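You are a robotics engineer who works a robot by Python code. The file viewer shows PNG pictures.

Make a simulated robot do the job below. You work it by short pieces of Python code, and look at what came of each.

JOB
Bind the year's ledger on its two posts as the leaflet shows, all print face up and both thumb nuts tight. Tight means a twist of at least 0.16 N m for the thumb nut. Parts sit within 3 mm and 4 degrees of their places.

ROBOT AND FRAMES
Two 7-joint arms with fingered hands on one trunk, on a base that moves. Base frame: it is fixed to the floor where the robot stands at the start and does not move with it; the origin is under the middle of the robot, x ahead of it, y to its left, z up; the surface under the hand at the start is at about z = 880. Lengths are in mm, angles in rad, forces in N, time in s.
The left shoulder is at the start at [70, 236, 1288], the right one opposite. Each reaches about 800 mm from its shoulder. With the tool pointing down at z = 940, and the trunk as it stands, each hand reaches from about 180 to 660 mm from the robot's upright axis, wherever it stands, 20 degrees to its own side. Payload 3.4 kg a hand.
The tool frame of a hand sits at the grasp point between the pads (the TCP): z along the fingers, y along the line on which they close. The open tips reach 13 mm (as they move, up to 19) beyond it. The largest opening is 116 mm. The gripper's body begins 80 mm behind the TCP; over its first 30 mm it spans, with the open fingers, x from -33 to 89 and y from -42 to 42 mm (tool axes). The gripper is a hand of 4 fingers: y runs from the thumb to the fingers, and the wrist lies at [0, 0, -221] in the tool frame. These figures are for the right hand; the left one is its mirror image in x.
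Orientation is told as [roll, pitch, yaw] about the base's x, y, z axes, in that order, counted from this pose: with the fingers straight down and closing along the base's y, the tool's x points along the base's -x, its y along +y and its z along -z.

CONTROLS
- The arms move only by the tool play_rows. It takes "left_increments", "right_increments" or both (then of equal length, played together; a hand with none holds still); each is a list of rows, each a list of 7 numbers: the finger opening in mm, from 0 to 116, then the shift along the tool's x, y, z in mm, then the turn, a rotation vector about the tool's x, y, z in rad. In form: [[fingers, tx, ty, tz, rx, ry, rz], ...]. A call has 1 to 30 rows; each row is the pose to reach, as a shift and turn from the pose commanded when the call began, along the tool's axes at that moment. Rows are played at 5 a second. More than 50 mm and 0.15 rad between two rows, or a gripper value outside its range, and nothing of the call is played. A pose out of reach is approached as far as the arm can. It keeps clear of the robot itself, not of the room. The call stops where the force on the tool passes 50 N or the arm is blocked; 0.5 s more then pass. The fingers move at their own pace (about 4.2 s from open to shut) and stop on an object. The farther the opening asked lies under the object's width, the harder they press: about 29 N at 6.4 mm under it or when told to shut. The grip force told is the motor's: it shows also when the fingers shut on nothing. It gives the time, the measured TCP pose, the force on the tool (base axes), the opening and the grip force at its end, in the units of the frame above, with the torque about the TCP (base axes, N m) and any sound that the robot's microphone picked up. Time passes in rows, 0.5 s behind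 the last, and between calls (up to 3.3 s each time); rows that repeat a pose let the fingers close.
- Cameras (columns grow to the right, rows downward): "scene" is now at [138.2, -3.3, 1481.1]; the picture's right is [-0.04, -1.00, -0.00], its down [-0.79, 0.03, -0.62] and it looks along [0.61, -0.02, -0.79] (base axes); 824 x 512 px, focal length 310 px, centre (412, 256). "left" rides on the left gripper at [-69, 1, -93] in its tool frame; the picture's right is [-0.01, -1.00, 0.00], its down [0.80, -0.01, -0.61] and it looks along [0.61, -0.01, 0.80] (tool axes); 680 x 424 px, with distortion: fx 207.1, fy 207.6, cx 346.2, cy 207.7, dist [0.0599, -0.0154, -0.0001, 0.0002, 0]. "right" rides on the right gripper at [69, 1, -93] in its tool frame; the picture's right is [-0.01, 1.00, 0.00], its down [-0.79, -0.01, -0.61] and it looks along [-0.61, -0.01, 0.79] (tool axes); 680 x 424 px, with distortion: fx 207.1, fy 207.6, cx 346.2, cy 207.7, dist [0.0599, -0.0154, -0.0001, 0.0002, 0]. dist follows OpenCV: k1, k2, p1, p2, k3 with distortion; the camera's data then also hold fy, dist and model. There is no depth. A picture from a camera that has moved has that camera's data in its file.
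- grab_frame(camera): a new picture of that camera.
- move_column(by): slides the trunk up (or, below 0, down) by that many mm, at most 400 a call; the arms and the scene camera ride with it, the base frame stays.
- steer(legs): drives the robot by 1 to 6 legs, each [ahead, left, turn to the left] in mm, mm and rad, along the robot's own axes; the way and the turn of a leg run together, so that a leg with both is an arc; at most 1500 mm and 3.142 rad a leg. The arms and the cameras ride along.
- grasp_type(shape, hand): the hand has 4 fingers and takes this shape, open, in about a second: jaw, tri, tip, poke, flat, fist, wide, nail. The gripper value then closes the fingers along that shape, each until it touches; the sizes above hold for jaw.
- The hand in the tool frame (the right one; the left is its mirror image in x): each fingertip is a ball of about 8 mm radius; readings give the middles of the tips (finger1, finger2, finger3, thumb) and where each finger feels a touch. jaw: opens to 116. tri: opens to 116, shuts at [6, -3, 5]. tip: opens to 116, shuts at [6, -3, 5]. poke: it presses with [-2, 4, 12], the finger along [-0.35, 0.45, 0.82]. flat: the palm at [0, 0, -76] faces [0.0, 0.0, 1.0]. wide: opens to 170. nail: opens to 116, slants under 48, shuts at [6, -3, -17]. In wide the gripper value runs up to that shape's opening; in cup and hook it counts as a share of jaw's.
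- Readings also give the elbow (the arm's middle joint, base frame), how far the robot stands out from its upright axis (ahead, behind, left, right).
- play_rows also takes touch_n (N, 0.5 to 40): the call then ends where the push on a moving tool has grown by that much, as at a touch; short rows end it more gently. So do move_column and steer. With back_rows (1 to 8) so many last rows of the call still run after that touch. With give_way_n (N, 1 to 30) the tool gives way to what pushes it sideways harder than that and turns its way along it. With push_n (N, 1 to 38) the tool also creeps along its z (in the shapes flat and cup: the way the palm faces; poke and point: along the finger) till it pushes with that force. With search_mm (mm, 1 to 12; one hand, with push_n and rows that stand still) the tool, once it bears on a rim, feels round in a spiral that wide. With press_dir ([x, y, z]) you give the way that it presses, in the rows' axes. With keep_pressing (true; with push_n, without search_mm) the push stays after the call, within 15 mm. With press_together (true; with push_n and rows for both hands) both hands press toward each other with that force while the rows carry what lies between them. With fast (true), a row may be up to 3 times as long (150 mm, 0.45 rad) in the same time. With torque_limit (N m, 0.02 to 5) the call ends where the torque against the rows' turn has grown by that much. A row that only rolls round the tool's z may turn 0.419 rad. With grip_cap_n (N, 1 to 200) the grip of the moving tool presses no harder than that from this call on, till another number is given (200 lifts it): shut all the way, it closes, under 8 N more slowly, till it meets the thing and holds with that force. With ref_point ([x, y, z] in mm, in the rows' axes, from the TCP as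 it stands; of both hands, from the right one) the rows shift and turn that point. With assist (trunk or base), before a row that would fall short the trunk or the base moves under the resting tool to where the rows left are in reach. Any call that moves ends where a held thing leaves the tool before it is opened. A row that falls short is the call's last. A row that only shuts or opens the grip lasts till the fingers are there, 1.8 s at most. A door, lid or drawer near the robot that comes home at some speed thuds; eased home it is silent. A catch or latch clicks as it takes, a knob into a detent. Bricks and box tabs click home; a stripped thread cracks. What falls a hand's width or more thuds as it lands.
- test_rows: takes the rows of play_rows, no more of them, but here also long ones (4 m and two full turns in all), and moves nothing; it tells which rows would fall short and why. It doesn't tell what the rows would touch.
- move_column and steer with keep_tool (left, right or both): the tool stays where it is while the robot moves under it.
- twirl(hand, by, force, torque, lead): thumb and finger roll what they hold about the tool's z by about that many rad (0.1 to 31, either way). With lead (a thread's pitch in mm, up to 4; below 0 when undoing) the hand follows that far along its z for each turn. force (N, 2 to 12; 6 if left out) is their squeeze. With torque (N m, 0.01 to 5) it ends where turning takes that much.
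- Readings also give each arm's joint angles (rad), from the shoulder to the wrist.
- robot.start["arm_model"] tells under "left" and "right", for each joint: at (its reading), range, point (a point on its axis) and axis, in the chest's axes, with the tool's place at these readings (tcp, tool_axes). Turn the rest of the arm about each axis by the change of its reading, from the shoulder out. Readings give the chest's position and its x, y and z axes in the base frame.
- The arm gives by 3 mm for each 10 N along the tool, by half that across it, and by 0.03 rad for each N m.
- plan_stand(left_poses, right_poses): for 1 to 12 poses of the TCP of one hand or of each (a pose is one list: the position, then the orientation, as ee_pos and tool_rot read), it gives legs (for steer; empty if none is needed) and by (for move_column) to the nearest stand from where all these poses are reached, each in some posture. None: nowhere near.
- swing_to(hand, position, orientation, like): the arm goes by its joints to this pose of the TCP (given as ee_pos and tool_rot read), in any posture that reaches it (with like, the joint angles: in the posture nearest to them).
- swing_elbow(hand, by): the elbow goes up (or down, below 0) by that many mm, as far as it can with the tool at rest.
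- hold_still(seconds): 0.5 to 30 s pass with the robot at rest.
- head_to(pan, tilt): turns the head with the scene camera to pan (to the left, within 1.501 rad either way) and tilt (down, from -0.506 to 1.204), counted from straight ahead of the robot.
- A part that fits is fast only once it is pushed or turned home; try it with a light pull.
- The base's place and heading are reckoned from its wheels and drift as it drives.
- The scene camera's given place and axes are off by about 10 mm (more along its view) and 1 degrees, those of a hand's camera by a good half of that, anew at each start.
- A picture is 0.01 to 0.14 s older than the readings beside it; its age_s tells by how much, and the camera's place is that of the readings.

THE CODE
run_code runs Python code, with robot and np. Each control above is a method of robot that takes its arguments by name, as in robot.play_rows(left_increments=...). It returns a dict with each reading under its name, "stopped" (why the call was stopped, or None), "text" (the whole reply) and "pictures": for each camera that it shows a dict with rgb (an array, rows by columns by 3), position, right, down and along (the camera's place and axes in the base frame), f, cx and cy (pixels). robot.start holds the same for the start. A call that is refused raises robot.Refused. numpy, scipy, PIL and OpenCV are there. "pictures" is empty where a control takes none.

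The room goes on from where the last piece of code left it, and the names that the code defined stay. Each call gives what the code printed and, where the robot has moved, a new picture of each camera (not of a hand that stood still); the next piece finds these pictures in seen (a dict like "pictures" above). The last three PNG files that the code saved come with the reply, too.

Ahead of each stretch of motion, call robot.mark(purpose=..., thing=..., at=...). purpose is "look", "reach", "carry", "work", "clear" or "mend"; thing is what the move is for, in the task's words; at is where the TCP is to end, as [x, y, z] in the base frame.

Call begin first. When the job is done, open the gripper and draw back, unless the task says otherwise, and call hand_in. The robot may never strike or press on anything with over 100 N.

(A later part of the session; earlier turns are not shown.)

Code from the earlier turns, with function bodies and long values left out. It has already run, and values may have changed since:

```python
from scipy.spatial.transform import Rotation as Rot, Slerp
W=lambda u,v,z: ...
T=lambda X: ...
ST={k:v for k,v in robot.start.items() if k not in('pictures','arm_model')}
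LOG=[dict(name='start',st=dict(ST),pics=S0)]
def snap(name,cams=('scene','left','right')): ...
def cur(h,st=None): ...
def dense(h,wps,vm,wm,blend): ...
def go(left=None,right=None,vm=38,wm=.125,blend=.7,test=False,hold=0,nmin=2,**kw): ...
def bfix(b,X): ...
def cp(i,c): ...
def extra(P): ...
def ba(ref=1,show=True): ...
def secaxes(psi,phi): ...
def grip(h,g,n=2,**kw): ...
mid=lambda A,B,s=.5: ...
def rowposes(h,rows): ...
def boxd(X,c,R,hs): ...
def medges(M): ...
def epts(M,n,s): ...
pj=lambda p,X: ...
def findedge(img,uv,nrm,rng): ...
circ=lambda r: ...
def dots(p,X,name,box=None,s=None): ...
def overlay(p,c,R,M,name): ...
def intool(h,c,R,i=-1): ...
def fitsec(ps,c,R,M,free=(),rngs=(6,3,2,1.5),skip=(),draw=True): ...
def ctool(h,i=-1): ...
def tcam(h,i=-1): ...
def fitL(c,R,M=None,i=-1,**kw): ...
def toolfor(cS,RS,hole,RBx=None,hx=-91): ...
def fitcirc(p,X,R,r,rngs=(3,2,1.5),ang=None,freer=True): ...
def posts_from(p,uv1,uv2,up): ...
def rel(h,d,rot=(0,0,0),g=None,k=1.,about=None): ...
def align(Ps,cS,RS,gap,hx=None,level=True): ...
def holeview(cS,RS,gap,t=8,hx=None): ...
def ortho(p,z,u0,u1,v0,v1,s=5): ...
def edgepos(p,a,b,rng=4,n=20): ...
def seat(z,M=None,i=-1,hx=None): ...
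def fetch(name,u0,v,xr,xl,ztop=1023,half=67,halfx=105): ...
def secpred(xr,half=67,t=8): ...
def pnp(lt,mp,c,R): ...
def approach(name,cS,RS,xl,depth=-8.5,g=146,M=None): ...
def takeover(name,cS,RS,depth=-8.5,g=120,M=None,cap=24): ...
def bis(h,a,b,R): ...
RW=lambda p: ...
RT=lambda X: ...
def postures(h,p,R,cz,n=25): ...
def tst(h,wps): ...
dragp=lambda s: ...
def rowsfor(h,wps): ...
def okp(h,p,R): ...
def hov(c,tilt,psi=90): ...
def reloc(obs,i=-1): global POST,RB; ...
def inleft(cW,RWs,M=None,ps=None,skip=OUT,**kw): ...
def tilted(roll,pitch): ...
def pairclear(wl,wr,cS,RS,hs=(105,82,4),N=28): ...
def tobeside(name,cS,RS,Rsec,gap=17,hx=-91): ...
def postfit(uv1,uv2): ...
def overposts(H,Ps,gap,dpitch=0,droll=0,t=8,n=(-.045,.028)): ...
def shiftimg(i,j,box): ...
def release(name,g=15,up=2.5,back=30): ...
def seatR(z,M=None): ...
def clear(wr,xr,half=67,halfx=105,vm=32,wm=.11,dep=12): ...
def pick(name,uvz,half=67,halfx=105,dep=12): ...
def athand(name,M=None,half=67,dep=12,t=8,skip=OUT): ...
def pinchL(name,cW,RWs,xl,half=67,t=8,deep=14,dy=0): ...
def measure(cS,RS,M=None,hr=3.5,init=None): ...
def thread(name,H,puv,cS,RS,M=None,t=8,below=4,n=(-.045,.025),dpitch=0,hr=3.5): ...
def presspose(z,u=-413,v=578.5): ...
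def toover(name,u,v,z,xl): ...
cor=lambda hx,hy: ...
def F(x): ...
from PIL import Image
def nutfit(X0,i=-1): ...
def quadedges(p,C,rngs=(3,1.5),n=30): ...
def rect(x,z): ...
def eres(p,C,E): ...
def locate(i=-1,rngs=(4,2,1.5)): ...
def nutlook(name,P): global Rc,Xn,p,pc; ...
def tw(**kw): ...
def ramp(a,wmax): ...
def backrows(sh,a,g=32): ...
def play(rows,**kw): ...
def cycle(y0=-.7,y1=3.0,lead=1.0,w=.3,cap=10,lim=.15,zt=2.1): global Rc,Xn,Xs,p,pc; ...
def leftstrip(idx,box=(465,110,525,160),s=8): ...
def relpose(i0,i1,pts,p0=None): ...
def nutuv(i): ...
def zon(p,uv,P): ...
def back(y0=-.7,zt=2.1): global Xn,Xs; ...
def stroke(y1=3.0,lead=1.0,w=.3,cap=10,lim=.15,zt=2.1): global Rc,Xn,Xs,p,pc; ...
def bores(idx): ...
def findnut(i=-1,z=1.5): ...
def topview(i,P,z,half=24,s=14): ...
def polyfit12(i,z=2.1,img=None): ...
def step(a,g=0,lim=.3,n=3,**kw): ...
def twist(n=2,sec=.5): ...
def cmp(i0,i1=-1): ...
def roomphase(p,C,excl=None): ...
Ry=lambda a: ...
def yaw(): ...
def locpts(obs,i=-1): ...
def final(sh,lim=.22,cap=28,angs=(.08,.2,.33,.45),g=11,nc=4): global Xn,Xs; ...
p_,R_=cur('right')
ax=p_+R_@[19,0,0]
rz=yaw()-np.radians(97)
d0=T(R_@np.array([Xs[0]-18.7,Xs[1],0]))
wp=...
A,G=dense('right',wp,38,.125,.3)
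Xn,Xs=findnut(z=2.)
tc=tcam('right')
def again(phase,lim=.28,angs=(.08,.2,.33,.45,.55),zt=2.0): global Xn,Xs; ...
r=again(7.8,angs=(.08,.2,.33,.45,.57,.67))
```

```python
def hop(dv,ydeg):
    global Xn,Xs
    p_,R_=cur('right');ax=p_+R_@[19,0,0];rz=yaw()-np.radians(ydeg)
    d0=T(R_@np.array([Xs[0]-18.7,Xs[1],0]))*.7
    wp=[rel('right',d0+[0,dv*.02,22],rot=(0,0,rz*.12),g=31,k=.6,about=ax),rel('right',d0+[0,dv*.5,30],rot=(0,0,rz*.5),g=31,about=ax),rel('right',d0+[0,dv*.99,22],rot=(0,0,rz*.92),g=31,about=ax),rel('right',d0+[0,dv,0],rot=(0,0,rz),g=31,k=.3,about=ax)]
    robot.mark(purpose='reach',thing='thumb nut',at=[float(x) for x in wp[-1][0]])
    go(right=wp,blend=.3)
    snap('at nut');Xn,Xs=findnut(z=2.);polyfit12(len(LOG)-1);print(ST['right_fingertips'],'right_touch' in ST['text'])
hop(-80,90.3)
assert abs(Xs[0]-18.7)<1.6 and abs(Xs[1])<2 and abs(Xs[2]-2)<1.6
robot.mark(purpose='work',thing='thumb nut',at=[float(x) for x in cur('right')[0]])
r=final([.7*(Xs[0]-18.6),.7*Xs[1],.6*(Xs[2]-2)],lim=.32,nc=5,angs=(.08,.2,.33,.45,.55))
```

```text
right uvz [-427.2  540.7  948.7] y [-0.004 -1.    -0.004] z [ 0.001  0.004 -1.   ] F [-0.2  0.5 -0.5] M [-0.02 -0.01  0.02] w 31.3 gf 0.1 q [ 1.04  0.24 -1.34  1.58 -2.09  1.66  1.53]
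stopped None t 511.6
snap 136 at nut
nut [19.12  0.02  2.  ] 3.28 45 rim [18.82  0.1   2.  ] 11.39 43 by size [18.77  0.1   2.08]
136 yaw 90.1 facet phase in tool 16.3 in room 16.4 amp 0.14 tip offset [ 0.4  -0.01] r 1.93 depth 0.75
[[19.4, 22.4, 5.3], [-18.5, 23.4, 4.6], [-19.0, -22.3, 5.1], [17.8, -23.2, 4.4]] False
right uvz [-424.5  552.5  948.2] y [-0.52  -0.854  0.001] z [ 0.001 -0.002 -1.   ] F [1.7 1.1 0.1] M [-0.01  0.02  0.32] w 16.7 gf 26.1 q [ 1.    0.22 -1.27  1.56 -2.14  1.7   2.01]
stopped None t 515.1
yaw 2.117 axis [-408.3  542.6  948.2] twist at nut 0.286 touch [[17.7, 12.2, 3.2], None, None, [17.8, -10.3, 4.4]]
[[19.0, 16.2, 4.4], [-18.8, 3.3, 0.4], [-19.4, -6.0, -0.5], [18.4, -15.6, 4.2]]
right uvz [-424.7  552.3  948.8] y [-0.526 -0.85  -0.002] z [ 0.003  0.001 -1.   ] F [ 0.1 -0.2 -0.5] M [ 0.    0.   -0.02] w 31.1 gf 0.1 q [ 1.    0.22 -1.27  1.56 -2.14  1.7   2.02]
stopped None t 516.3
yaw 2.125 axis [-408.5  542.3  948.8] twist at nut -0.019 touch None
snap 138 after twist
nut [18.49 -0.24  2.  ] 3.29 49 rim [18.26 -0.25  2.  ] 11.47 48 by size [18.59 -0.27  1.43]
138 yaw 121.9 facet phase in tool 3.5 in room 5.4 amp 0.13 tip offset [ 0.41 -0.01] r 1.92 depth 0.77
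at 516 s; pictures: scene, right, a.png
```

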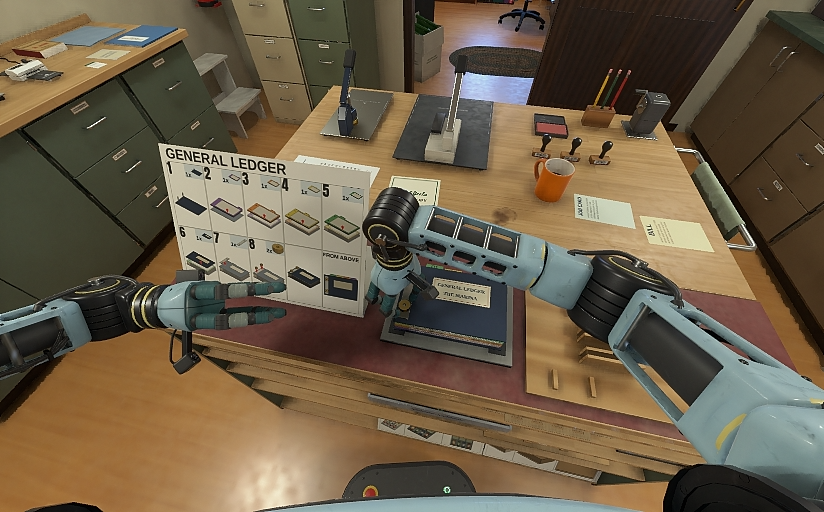

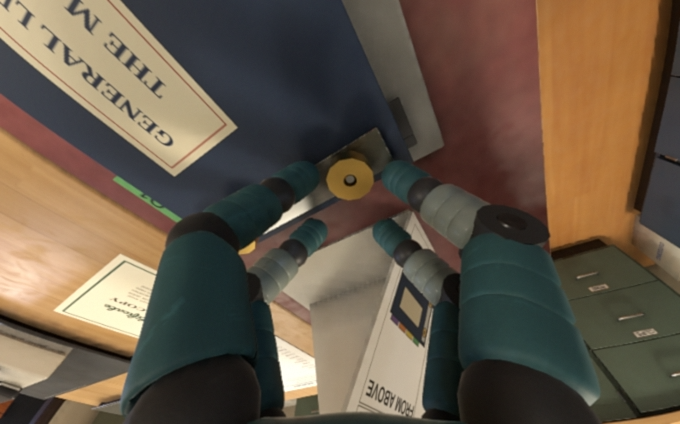

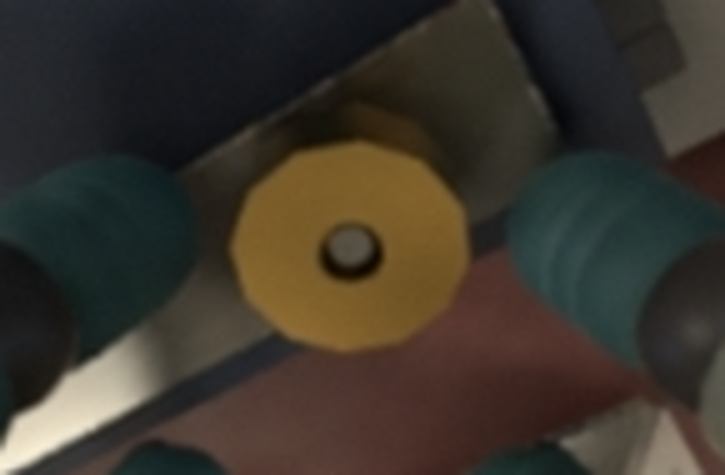

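```python
hop(80,110)
assert abs(Xs[0]-18.7)<1.6 and abs(Xs[1])<2 and abs(Xs[2]-2)<1.6
robot.mark(purpose='work',thing='thumb nut',at=[float(x) for x in cur('right')[0]])
r=final([.7*(Xs[0]-18.6),.7*Xs[1],.6*(Xs[2]-2)],lim=.33,nc=5,angs=(.08,.2,.32,.42,.48))
```

```text
right uvz [-425.8  628.   948.9] y [-0.338 -0.941 -0.004] z [ 0.006  0.002 -1.   ] F [-0.8  0.6 -0.6] M [-0.02 -0.01  0.  ] w 31.5 gf 0.1 q [ 1.1   0.16 -1.27  1.23 -2.08  1.61  1.6 ]
stopped None t 518.3
snap 139 at nut
nut [19.16 -0.02  2.  ] 3.26 49 rim [18.93 -0.04  2.  ] 11.33 42 by size [18.61 -0.02  2.57]
139 yaw 109.9 facet phase in tool 15.5 in room 5.4 amp 0.14 tip offset [ 0.47 -0.02] r 1.87 depth 0.9
[[18.6, 23.5, 4.7], [-18.7, 23.0, 4.7], [-19.5, -21.8, 3.3], [17.0, -23.1, 3.9]] False
right uvz [-421.   636.5  948.6] y [-0.73  -0.683  0.002] z [-0.    -0.003 -1.   ] F [1.6 0.9 0.1] M [0.   0.03 0.31] w 16.2 gf 22.5 q [ 1.08  0.16 -1.21  1.21 -2.12  1.63  2.02]
stopped None t 521.7
yaw 2.389 axis [-408.   622.6  948.6] twist at nut 0.275 touch [[17.9, 11.4, 4.1], None, None, [18.3, -11.5, 3.9]]
[[18.5, 17.2, 4.0], [-19.0, 4.8, 1.5], [-19.1, -5.3, 1.1], [17.1, -14.2, 3.5]]
right uvz [-420.2  636.3  947.9] y [-0.736 -0.677  0.   ] z [ 0.002 -0.002 -1.   ] F [-0.6 -1.2  0.1] M [-0.01 -0.   -0.01] w 30.6 gf 0.1 q [ 1.08  0.16 -1.21  1.21 -2.12  1.63  2.03]
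stopped None t 523.1
yaw 2.398 axis [-407.4  622.3  948. ] twist at nut 0.014 touch None
snap 141 after twist
nut [18.79  0.4   2.  ] 3.33 46 rim [18.48  0.47  2.  ] 11.45 40 by size [18.69  0.46  1.62]
141 yaw 137.5 facet phase in tool 3.2 in room 20.6 amp 0.13 tip offset [ 0.38 -0.02] r 1.97 depth 0.72
at 523 s; pictures: scene, right, a.png
```

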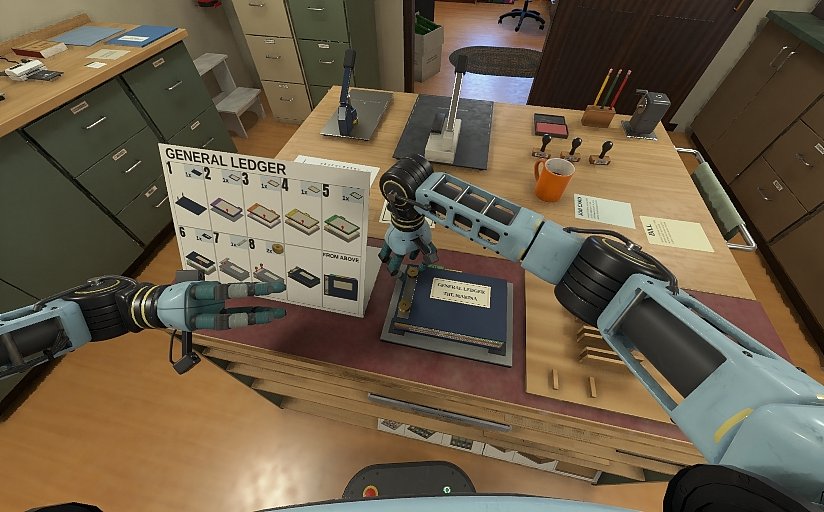

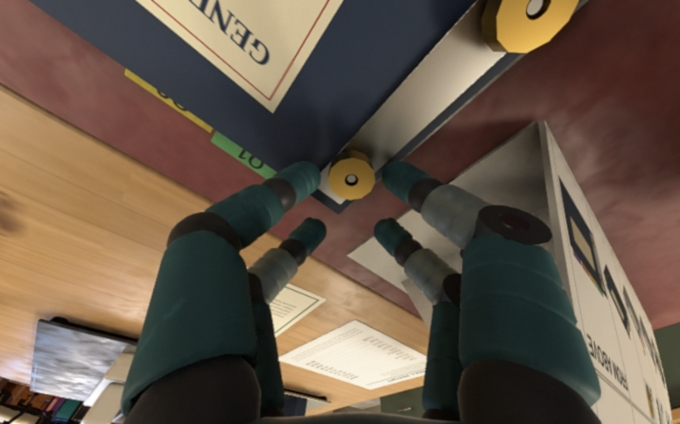

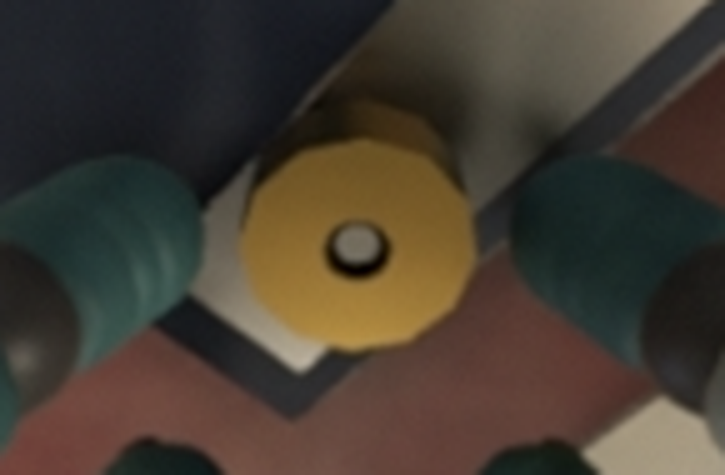

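```python
pe_=W(-230,600,1075)
robot.mark(purpose='clear',thing='ledger',at=[float(x) for x in pe_])
wp=[rel('right',(0,0,35),g=36,k=.6),(W(-370,620,1030),None,60),(pe_,None,60)]
go(right=wp,test=True)
go(right=wp,blend=.45,grip_cap_n=200)
snap('final');cmp(69)
im=Image.fromarray(LOG[-1]['pics']['right']['rgb']);im.resize((1360,848),Image.LANCZOS).save('/tmp/c.png')
```

```text
10 rows; every row is in reach
right fingertips at the last pose, as now bent (base frame): [[610.0, 86.0, 1071.0], [643.0, 104.0, 1071.0], [665.0, 64.0, 1071.0], [632.0, 46.0, 1071.0]]
right uvz [-230.7  600.  1074. ] y [-0.736 -0.677  0.   ] z [-0.002  0.002 -1.   ] F [-0.3  1.5 -0.1] M [-0.02 -0.   -0.02] w 58.8 gf 0.0 q [ 1.19  0.9  -1.11  2.   -1.73  1.8   2.11]
stopped None t 525.6
snap 142 final
at 526 s; pictures: scene, right, a.png, b.png, c.png
```

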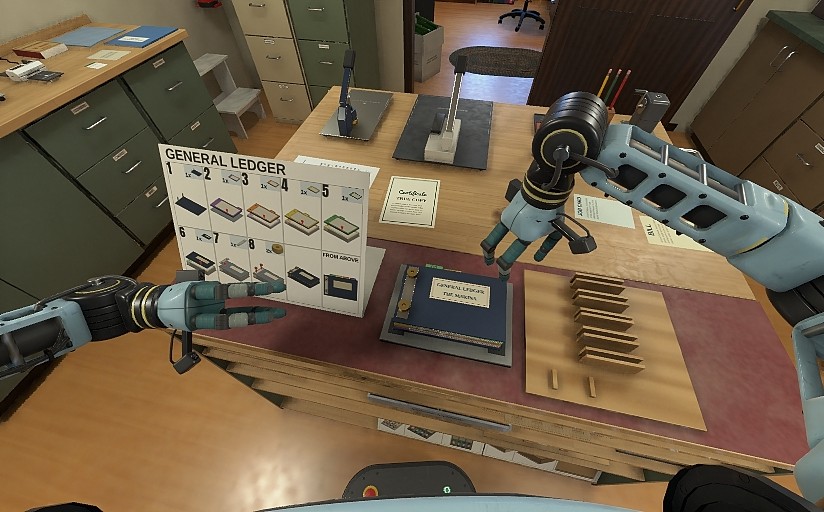

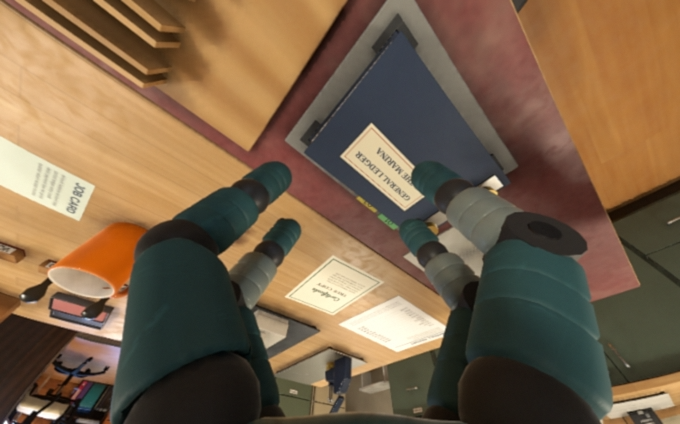

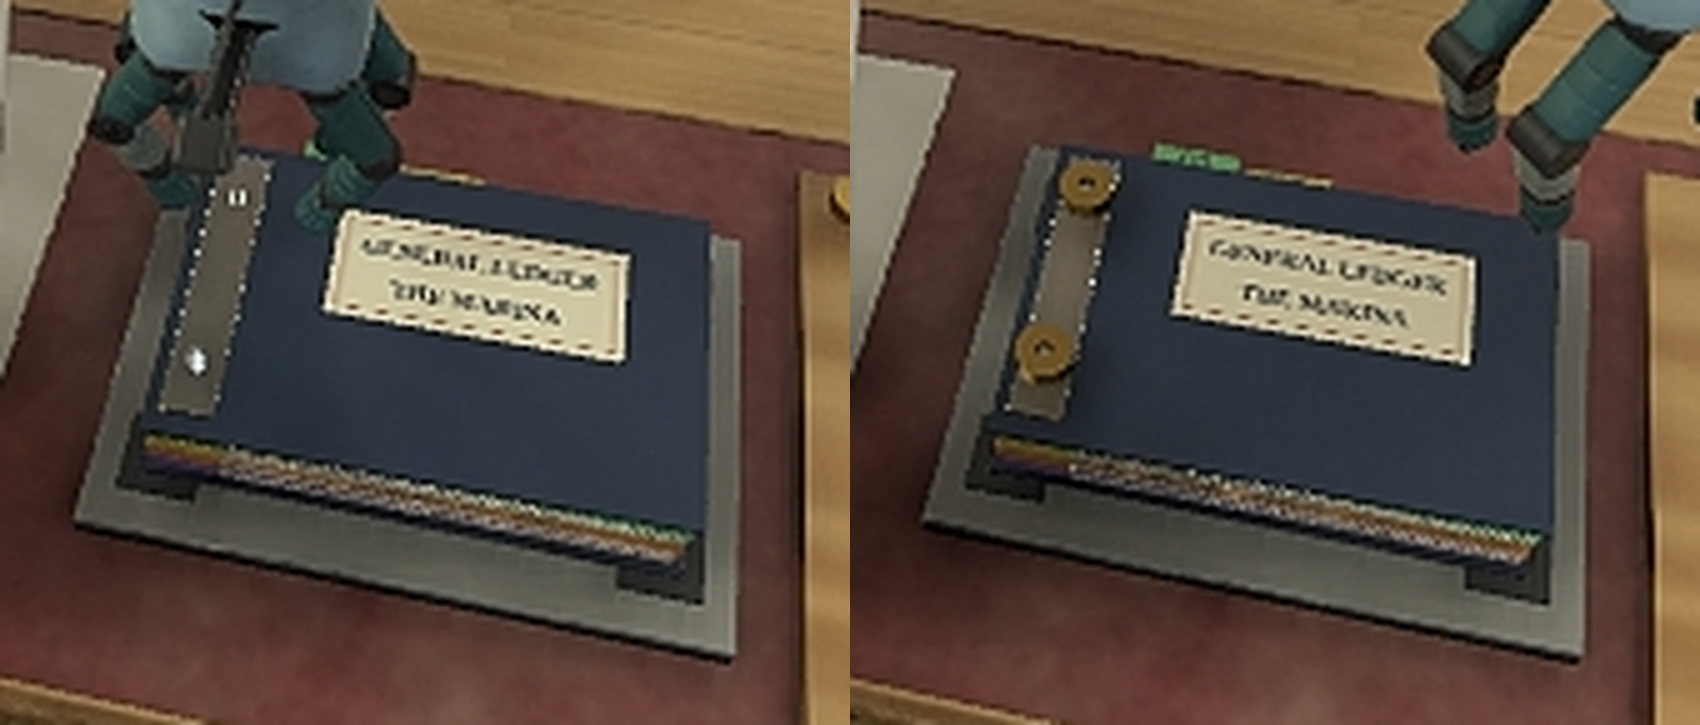

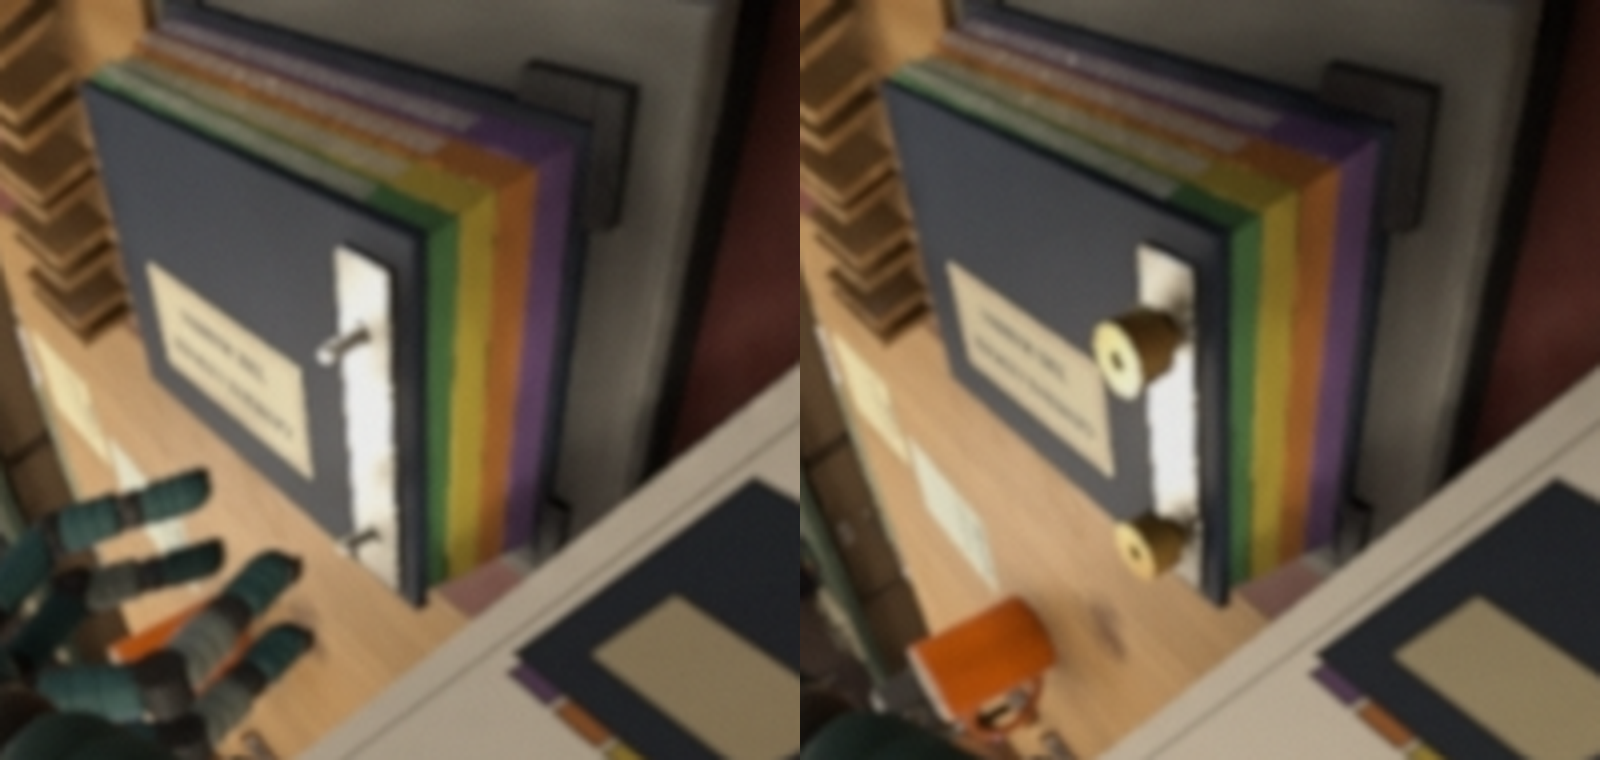

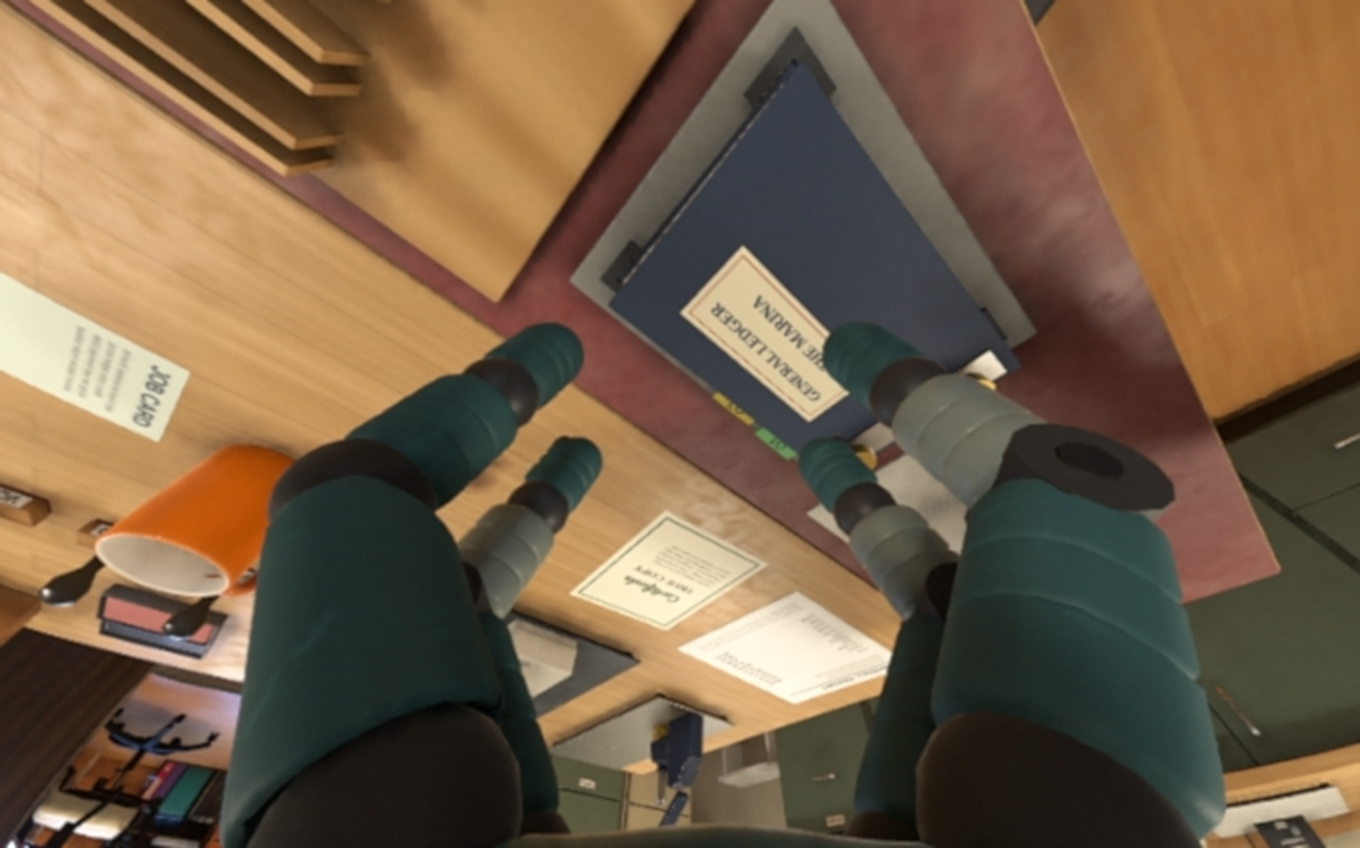

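Request:
hand_in()

```text
Handed in.
```

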